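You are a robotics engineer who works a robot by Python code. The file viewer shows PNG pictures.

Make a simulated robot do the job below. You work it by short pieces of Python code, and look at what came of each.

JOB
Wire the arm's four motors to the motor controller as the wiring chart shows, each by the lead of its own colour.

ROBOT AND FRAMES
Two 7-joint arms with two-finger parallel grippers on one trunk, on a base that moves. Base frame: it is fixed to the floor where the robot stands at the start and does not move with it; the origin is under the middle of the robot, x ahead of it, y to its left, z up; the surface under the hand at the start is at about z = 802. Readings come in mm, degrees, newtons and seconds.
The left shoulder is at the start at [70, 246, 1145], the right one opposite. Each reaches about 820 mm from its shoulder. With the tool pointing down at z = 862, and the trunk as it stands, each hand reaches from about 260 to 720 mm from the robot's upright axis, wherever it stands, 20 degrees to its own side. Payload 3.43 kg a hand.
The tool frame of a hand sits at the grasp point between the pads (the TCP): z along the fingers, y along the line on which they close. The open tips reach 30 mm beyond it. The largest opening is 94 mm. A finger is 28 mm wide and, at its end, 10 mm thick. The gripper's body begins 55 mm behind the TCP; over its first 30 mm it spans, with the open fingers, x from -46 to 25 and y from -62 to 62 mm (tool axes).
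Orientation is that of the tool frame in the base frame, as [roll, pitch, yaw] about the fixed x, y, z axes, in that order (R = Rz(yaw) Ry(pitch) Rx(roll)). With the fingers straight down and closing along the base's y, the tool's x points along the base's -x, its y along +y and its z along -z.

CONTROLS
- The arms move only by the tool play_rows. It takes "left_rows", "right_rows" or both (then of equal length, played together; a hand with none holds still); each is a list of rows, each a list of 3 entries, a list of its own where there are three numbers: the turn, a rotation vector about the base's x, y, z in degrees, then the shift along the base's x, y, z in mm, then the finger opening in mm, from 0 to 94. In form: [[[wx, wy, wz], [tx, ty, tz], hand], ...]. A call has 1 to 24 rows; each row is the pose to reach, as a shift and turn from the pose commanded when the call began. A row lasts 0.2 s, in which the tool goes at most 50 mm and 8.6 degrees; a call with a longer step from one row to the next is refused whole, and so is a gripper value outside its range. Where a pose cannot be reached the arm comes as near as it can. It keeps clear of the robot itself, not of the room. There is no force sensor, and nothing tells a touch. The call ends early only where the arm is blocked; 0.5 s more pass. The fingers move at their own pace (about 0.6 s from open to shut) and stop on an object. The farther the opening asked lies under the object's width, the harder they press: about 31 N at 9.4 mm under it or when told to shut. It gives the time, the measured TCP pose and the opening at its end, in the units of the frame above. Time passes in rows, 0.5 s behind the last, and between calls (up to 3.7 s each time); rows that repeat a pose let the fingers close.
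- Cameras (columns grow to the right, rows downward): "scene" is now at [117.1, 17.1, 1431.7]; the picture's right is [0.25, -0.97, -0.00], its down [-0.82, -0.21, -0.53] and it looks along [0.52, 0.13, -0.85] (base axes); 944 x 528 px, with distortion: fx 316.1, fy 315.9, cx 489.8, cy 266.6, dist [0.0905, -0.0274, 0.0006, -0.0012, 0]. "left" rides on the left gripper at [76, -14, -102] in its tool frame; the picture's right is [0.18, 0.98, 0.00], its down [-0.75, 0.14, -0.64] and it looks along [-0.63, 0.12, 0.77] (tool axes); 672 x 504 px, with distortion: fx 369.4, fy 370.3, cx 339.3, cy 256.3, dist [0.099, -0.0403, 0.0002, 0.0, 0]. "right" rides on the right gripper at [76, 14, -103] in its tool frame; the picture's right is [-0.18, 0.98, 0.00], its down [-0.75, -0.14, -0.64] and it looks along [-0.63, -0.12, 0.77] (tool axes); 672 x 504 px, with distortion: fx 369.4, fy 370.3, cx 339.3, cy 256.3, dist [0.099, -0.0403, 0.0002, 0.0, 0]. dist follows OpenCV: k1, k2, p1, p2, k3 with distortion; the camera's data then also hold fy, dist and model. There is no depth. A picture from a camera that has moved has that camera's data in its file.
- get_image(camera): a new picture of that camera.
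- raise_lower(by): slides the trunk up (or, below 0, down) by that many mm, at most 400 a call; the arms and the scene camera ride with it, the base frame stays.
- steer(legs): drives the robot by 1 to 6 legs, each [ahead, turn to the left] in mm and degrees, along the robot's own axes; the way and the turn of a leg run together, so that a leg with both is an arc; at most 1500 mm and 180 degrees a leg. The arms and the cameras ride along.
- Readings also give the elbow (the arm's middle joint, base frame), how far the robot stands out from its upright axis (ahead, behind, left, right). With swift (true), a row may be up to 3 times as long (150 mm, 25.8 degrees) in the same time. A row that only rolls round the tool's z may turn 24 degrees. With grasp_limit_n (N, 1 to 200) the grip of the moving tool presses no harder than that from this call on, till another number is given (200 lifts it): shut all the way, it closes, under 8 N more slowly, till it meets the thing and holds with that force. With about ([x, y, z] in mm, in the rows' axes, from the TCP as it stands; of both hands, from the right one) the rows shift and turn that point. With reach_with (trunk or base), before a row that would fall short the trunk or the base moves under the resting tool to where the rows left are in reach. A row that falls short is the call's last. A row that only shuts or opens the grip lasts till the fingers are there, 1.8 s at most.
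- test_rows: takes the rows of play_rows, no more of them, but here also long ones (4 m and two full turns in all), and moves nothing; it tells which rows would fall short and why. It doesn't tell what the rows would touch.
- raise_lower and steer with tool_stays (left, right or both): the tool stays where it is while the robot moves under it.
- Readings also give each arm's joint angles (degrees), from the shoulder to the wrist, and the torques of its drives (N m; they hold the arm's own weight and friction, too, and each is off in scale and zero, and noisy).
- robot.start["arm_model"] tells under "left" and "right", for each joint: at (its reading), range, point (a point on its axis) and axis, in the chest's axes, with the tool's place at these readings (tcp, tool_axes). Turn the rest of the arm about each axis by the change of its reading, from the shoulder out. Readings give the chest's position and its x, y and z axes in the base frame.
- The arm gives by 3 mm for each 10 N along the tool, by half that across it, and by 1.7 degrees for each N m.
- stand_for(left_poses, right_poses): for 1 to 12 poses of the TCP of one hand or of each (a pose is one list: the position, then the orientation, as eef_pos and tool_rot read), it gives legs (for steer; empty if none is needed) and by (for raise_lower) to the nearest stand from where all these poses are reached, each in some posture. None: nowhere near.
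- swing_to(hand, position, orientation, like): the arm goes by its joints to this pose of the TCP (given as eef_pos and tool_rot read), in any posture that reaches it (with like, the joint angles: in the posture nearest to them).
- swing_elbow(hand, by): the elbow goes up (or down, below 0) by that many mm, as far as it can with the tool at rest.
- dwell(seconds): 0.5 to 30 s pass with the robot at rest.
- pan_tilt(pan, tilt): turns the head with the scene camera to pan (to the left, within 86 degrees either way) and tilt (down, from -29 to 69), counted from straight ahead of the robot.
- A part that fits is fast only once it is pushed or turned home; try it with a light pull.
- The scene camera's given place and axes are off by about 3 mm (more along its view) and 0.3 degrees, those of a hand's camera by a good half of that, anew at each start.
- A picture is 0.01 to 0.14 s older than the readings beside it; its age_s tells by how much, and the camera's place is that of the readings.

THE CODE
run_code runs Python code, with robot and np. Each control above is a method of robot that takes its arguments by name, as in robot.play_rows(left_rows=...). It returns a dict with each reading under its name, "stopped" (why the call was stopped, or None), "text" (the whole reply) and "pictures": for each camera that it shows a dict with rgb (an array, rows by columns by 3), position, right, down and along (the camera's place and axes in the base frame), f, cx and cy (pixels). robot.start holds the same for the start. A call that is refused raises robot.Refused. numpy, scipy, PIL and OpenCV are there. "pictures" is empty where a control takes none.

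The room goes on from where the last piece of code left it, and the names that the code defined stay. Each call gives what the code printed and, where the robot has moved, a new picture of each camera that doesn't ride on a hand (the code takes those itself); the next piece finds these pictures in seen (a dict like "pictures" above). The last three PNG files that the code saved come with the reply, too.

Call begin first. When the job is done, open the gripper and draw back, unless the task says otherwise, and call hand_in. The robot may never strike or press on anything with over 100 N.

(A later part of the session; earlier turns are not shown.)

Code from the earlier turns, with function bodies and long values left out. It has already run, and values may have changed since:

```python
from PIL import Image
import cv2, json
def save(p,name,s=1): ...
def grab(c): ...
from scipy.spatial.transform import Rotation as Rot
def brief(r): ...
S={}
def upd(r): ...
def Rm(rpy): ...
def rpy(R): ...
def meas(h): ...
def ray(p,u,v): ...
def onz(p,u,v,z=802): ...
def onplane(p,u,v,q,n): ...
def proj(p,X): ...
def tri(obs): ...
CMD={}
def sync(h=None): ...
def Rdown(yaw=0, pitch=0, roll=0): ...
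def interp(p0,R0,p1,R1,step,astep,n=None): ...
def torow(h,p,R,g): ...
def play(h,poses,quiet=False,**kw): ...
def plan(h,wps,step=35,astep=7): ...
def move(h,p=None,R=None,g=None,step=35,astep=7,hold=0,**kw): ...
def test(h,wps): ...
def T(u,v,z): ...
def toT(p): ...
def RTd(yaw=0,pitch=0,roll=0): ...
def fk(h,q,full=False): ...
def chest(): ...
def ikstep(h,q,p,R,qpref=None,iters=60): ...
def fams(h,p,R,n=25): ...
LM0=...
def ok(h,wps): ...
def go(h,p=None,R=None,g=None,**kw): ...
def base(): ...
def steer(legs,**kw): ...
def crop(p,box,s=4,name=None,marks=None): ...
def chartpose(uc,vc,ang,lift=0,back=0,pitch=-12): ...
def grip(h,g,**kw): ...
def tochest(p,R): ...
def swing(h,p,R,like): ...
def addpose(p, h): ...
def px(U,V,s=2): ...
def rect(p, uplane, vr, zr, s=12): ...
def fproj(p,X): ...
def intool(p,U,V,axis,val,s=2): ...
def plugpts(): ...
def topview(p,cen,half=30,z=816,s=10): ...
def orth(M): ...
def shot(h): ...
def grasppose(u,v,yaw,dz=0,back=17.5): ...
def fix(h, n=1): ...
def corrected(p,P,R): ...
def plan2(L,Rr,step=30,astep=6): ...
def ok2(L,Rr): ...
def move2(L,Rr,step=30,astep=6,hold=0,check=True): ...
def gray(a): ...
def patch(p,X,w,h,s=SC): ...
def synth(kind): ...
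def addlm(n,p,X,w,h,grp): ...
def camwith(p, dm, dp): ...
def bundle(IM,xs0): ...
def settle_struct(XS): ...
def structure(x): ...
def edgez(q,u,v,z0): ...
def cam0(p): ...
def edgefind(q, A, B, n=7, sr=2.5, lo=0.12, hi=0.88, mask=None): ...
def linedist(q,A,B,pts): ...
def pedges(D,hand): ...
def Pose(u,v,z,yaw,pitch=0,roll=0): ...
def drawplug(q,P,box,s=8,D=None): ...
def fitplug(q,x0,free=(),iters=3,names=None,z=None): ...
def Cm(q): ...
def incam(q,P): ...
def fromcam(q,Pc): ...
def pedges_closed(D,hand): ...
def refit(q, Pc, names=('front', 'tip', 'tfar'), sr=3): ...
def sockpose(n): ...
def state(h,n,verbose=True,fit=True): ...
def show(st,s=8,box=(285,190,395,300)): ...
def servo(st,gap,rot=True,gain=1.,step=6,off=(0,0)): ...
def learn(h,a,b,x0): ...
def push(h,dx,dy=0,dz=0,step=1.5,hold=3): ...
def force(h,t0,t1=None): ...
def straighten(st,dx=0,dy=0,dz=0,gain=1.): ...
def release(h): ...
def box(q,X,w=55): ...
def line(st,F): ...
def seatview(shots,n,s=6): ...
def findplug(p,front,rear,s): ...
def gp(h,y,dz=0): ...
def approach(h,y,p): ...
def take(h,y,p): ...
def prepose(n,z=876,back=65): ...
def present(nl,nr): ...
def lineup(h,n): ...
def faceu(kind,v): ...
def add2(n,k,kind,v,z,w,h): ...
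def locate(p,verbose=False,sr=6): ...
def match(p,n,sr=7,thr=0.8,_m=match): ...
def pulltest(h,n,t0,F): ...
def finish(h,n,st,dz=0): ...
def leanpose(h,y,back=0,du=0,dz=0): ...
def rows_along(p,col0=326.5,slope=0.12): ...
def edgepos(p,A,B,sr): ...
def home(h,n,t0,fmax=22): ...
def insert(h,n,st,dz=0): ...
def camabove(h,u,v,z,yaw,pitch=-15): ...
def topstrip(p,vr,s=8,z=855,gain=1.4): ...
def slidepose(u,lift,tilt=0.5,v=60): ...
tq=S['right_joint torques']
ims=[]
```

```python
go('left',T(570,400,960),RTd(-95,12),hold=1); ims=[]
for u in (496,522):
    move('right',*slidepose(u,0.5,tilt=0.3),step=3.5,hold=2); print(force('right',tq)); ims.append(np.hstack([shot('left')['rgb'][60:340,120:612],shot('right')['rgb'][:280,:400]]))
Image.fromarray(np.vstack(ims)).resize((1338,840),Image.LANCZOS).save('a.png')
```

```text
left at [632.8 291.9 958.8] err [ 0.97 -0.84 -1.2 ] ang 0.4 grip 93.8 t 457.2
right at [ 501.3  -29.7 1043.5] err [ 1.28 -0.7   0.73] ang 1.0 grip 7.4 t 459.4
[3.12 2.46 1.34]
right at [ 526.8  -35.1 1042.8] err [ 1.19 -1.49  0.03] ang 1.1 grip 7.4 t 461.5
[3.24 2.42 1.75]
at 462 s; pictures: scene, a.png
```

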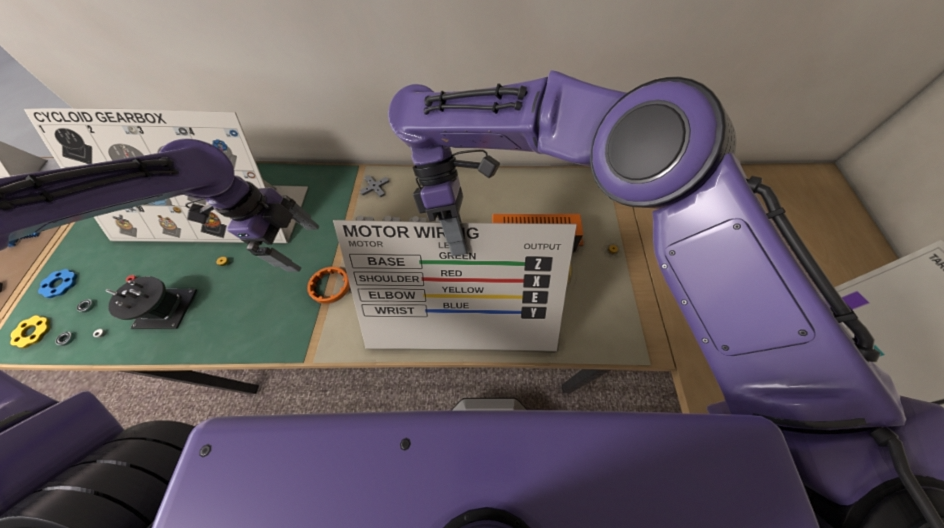

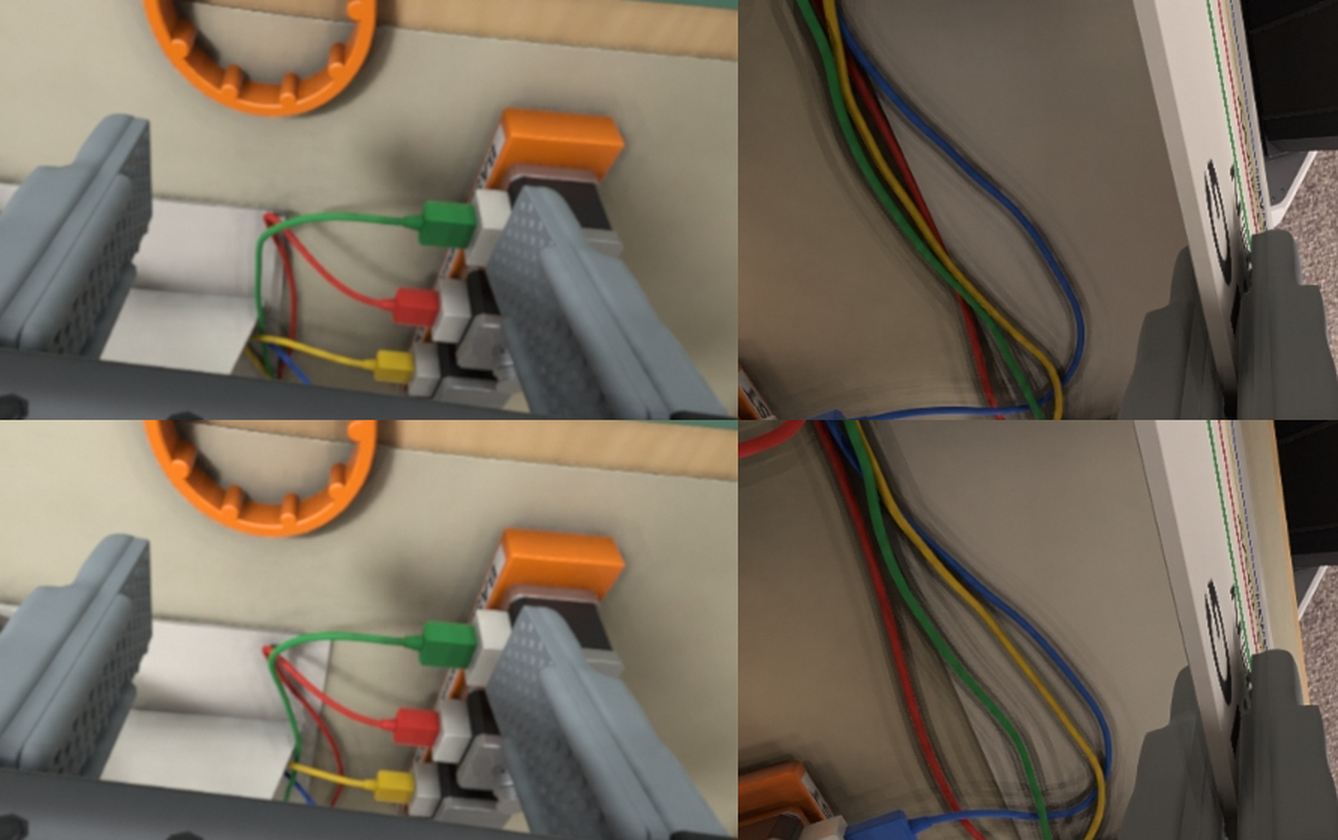

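```python
move('right',*slidepose(521,-0.3,tilt=0),step=2,hold=2); print(force('right',tq))
grip('right',14); grip('right',40)
p,R=CMD['right'][:2]; d=T(0.5,0,0.866)
move('right',p+d*50,R,step=12); move('right',p+d*50+[0,0,60],R,step=20)
go('right',T(600,-200,1190),RTd(85,0),g=94,hold=2)
go('left',T(520,440,1100),RTd(-80,10),hold=2)
pF=grab('scene'); crop(pF,(290,170,660,400),4,'a.png'); save(shot('right'),'b.png',1.5)
```

```text
right at [ 525.6  -34.4 1044.4] err [ 2.21 -1.19  2.7 ] ang 1.1 grip 7.4 t 462.4
[3.16 3.04 1.75]
right at [ 525.9  -34.3 1042.6] err [ 2.51 -1.09  0.9 ] ang 0.4 grip 14.5 t 463.0
right at [ 526.3  -34.1 1042.5] err [ 2.91 -0.89  0.8 ] ang 0.3 grip 39.6 t 463.9
right at [ 549.1  -39.1 1086. ] err [ 1.1  -1.46  1.  ] ang 0.3 grip 39.6 t 465.3
right at [ 550.6  -39.2 1147.1] err [ 2.6  -1.56  2.1 ] ang 0.3 grip 39.6 t 466.3
right at [ 556.6 -304.8 1190.9] err [ 1.5  -1.71  0.9 ] ang 0.4 grip 93.4 t 468.7
left at [ 592.8  339.9 1099.7] err [ 3.1  -1.06 -0.3 ] ang 0.4 grip 93.8 t 470.9
at 471 s; pictures: scene, a.png, b.png
```

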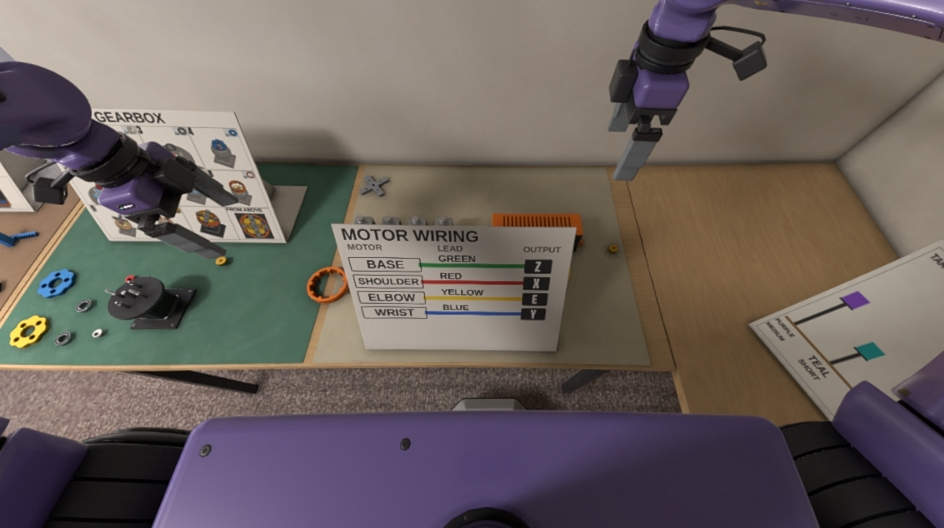

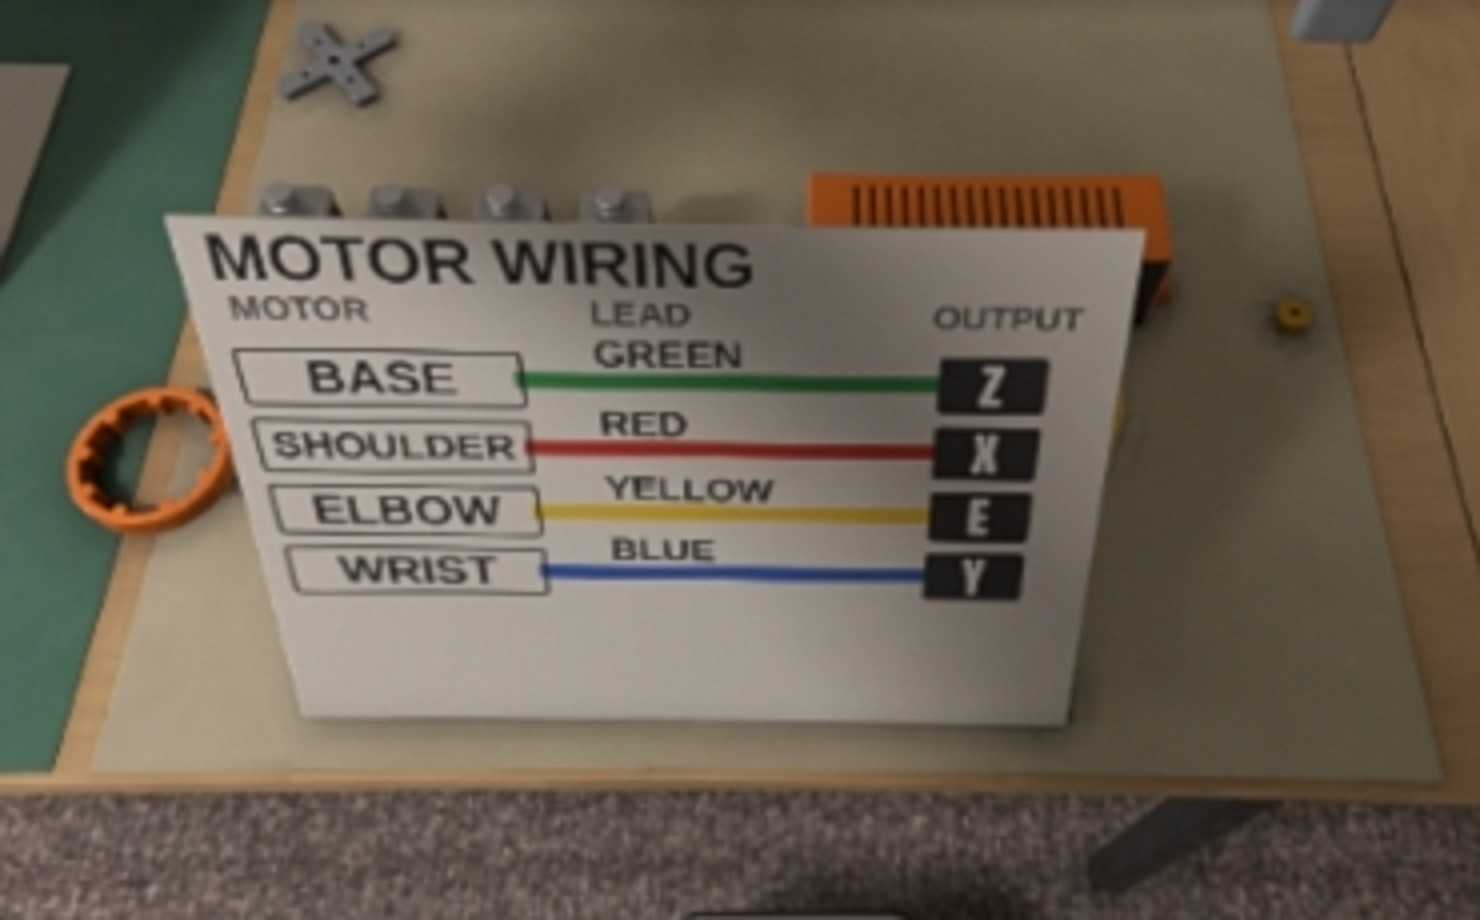

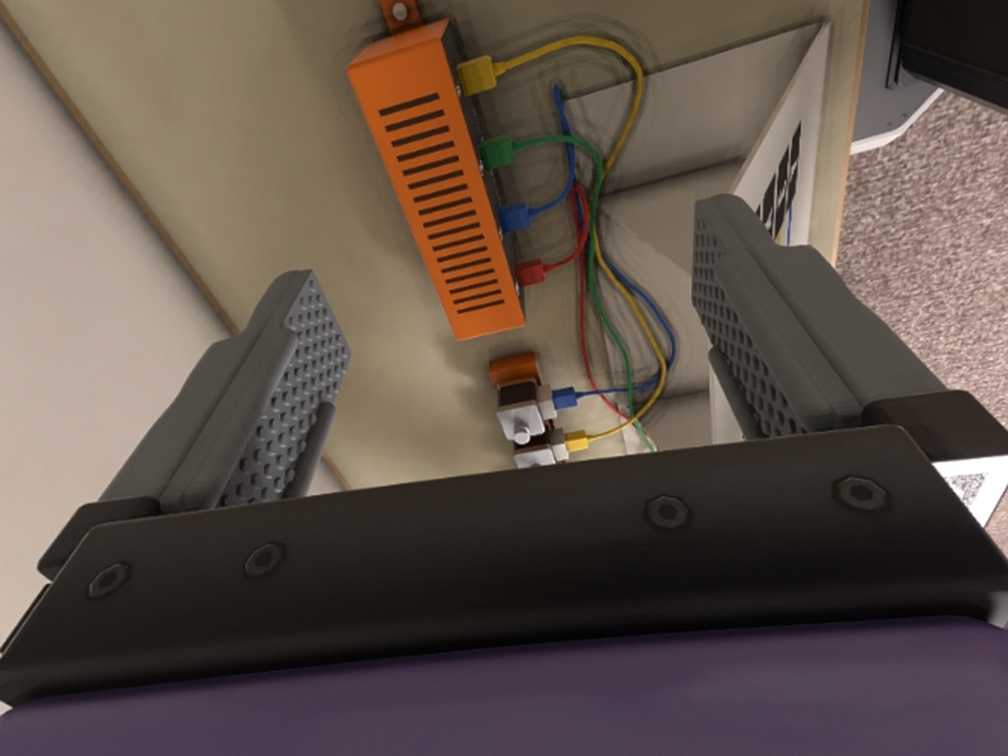

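```python
for n,(U,V,z) in dict(chFL=(303,716,802),chFR=(1066,725,802),ring=(152,460,812),gearR=(1293,314,812),cross=(334,60,806)).items():
    X=toT(onz(pF,290+(U+.5)/4-.5,170+(V+.5)/4-.5,z)); print(n,X[:2],'moved',(X-LM0[n])[:2])
go('right',*camabove('right',632,-190,1235,90),hold=3); a=shot('right')
go('right',*camabove('right',637,120,1235,90),hold=3); b=shot('right')
Image.fromarray(np.vstack([topstrip(a,(-235,15),6,gain=1.2),topstrip(b,(85,335),6,gain=1.1)])).save('a.png'); save(b,'b.png',1.5)
```

```text
chFL [386.86 274.74] moved [-23.4   -0.41]
chFR [ 379.99 -149.09] moved [-29.13   1.28]
ring [538.82 388.8 ] moved [0.39 2.81]
gearR [ 641.83 -319.08] moved [ 0.54 -0.41]
cross [861.53 337.82] moved [3.95 3.22]
right at [ 612.5 -256.3 1114.4] err [ 1.94 -0.87 -1.73] ang 0.2 grip 93.4 t 472.4
right hand would fall short: row 1 (row 1: the arm would meet the robot's body; short by 98.0 mm and 0.0 degrees; no clear posture reaches the last pose from here; it does with the base 200.0 mm ahead and 0.0 to the left; it does with the tool turned by [17.0, -24.0, 5.0] degrees about the base axes; with reach_with the robot looks for a place from which the rows are in reach)
Traceback (most recent call last):
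  File "code97", line 5, in <module>
    go('right',*camabove('right',637,120,1235,90),hold=3); b=shot('right')
    ~~^^^^^^^^^^^^^^^^^^^^^^^^^^^^^^^^^^^^^^^^^^^^^^^^^^^
  File "code15", line 12, in go
    if not ok(h,[(p,R)]): raise RuntimeError('not reachable')
                          ^^^^^^^^^^^^^^^^^^^^^^^^^^^^^^^^^^^
RuntimeError: not reachable
at 472 s; pictures: scene
```

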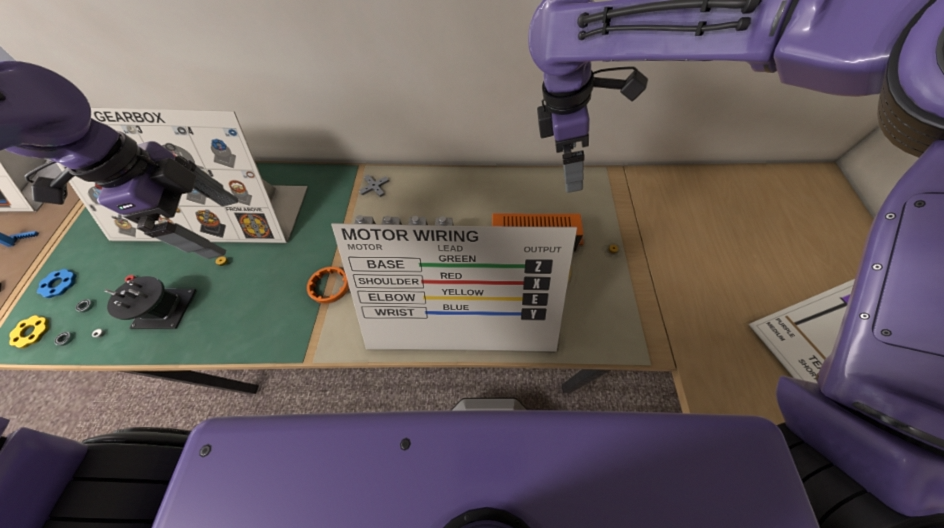

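```python
go('left',T(560,400,1150),RTd(-85,0)); go('left',*camabove('left',636,320,1240,-90),hold=3); b=shot('left')
Image.fromarray(np.vstack([topstrip(a,(-235,15),6,gain=1.2),topstrip(b,(85,335),6,gain=1.1)])).save('a.png'); save(b,'b.png',1.5)
```

```text
left at [ 623.9  292.  1149.3] err [ 1.92 -2.51 -0.7 ] ang 0.4 grip 93.8 t 473.6
left at [ 690.7  150.7 1119.9] err [ 3.17 -2.94 -1.62] ang 0.2 grip 93.8 t 475.8
at 476 s; pictures: scene, a.png, b.png
```

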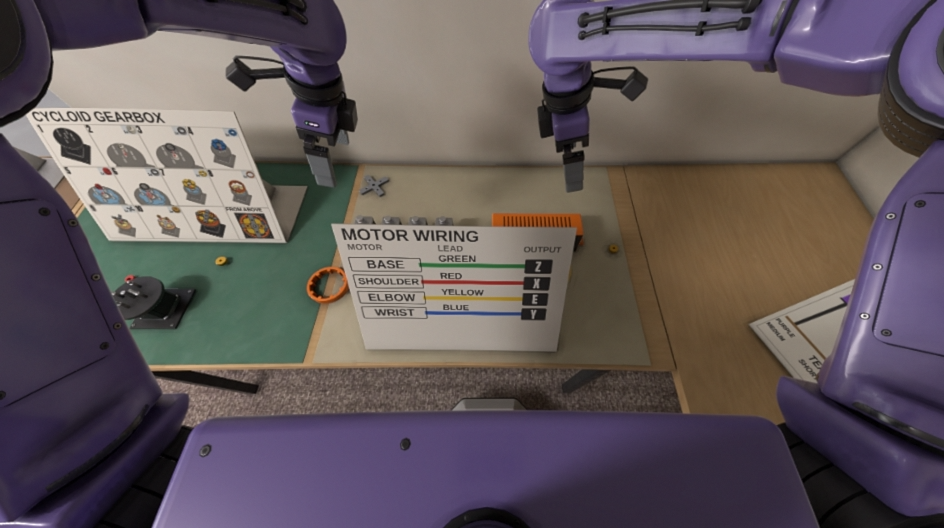

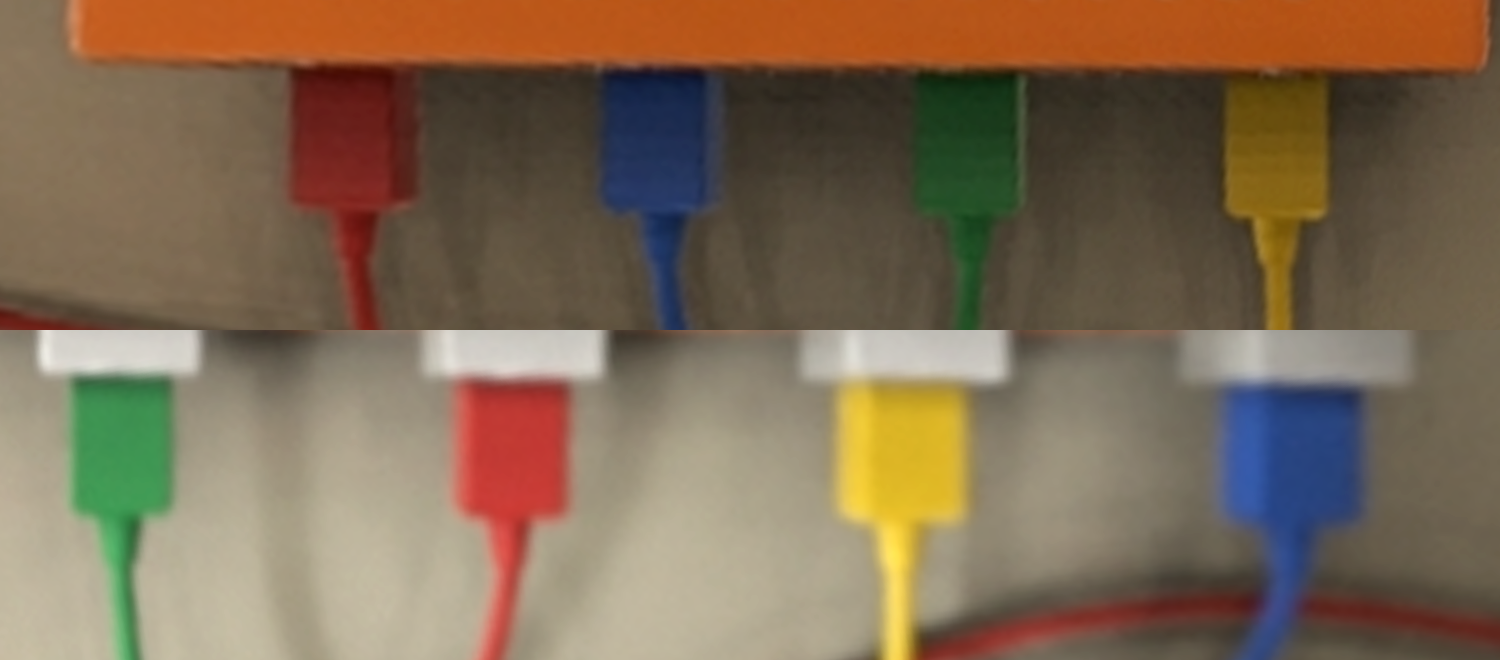

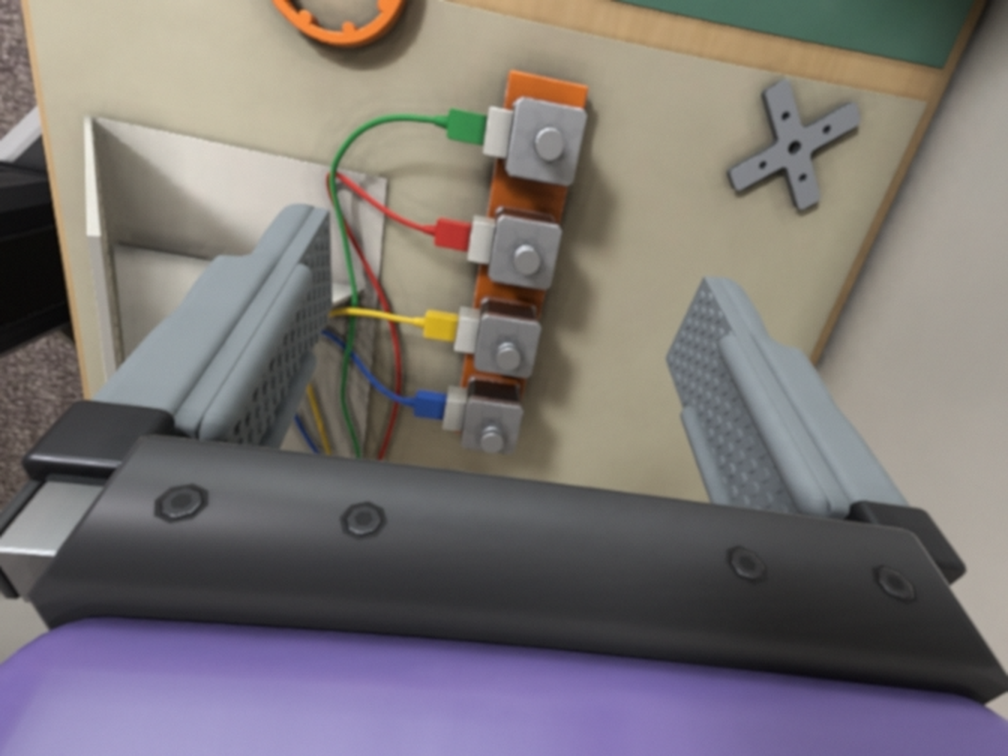

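```python
move2([(CMD['left'][0]+[0,0,70],None),(T(500,380,1220),RTd(-80,0))],[(CMD['right'][0]+[0,0,70],None),(T(500,-330,1220),RTd(80,0))],hold=2)
a=grab('scene'); upd(robot.dwell(seconds=6)); b=grab('scene')
A=gray(a['rgb'])[225:355,330:580]; B=gray(b['rgb'])[225:355,330:580]; print('chart shift px',cv2.phaseCorrelate(A,B))
Image.fromarray(np.hstack([shot('left')['rgb'],shot('right')['rgb']])).save('a.png'); brief(S)
```

```text
left [ 500.93  379.4  1219.7 ] 93.8 [170.0, -13.4, -31.5, 111.9, 40.6, -79.6, -94.8]
right [ 502.45 -330.95 1220.2 ] 93.4 [164.1, 67.7, 37.1, 114.6, -20.1, -121.4, -1.5]
chart shift px ((-0.015344427136525951, 0.4794552930884919), 0.9970400135181569)
{'stopped': None, 'time': 485.7, 'left_eef_pos': [560.3, 284.6, 1219.7], 'left_tool_rot': [180.0, -0.1, 89.6], 'left_grip_width': 93.8, 'right_eef_pos': [435.5, -415.0, 1220.1], 'right_tool_rot': [179.7, 0.1, -110.1], 'right_grip_width': 93.4, 'robot x, y, heading': [96.5, -21.5, -10.1], 'chest position': [95.2, -18.3, 1234.9]}
at 486 s; pictures: scene, a.png
```

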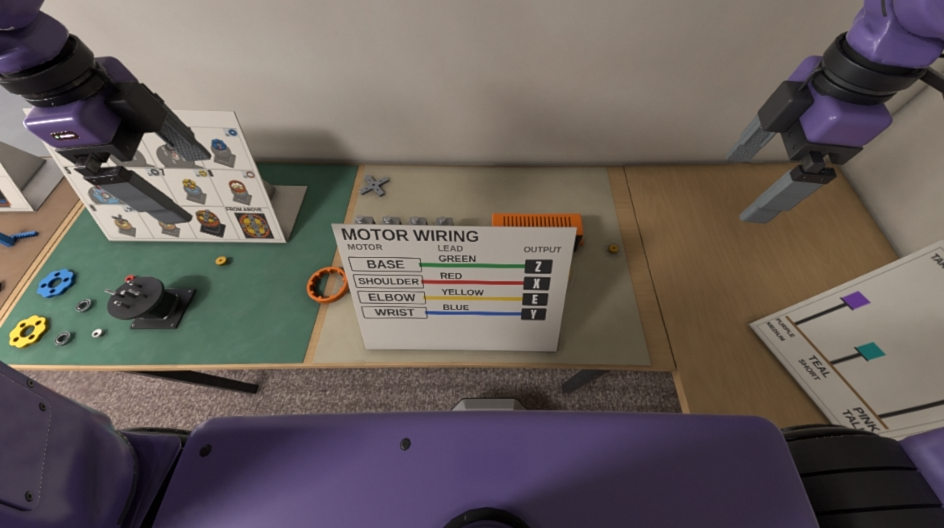

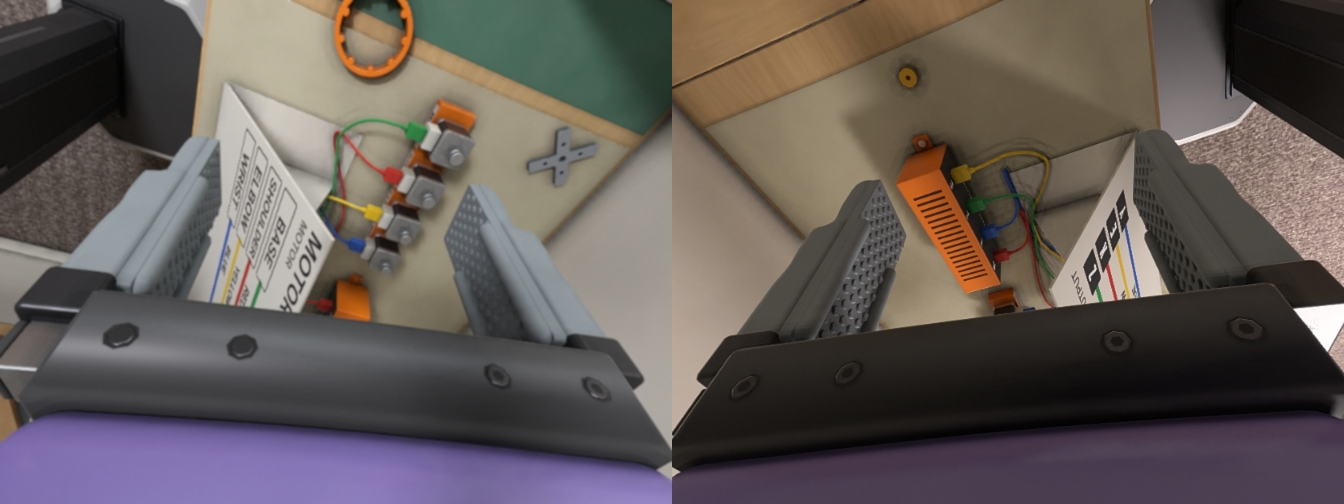

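Request:
hand_in()

```text
Handed in.
```

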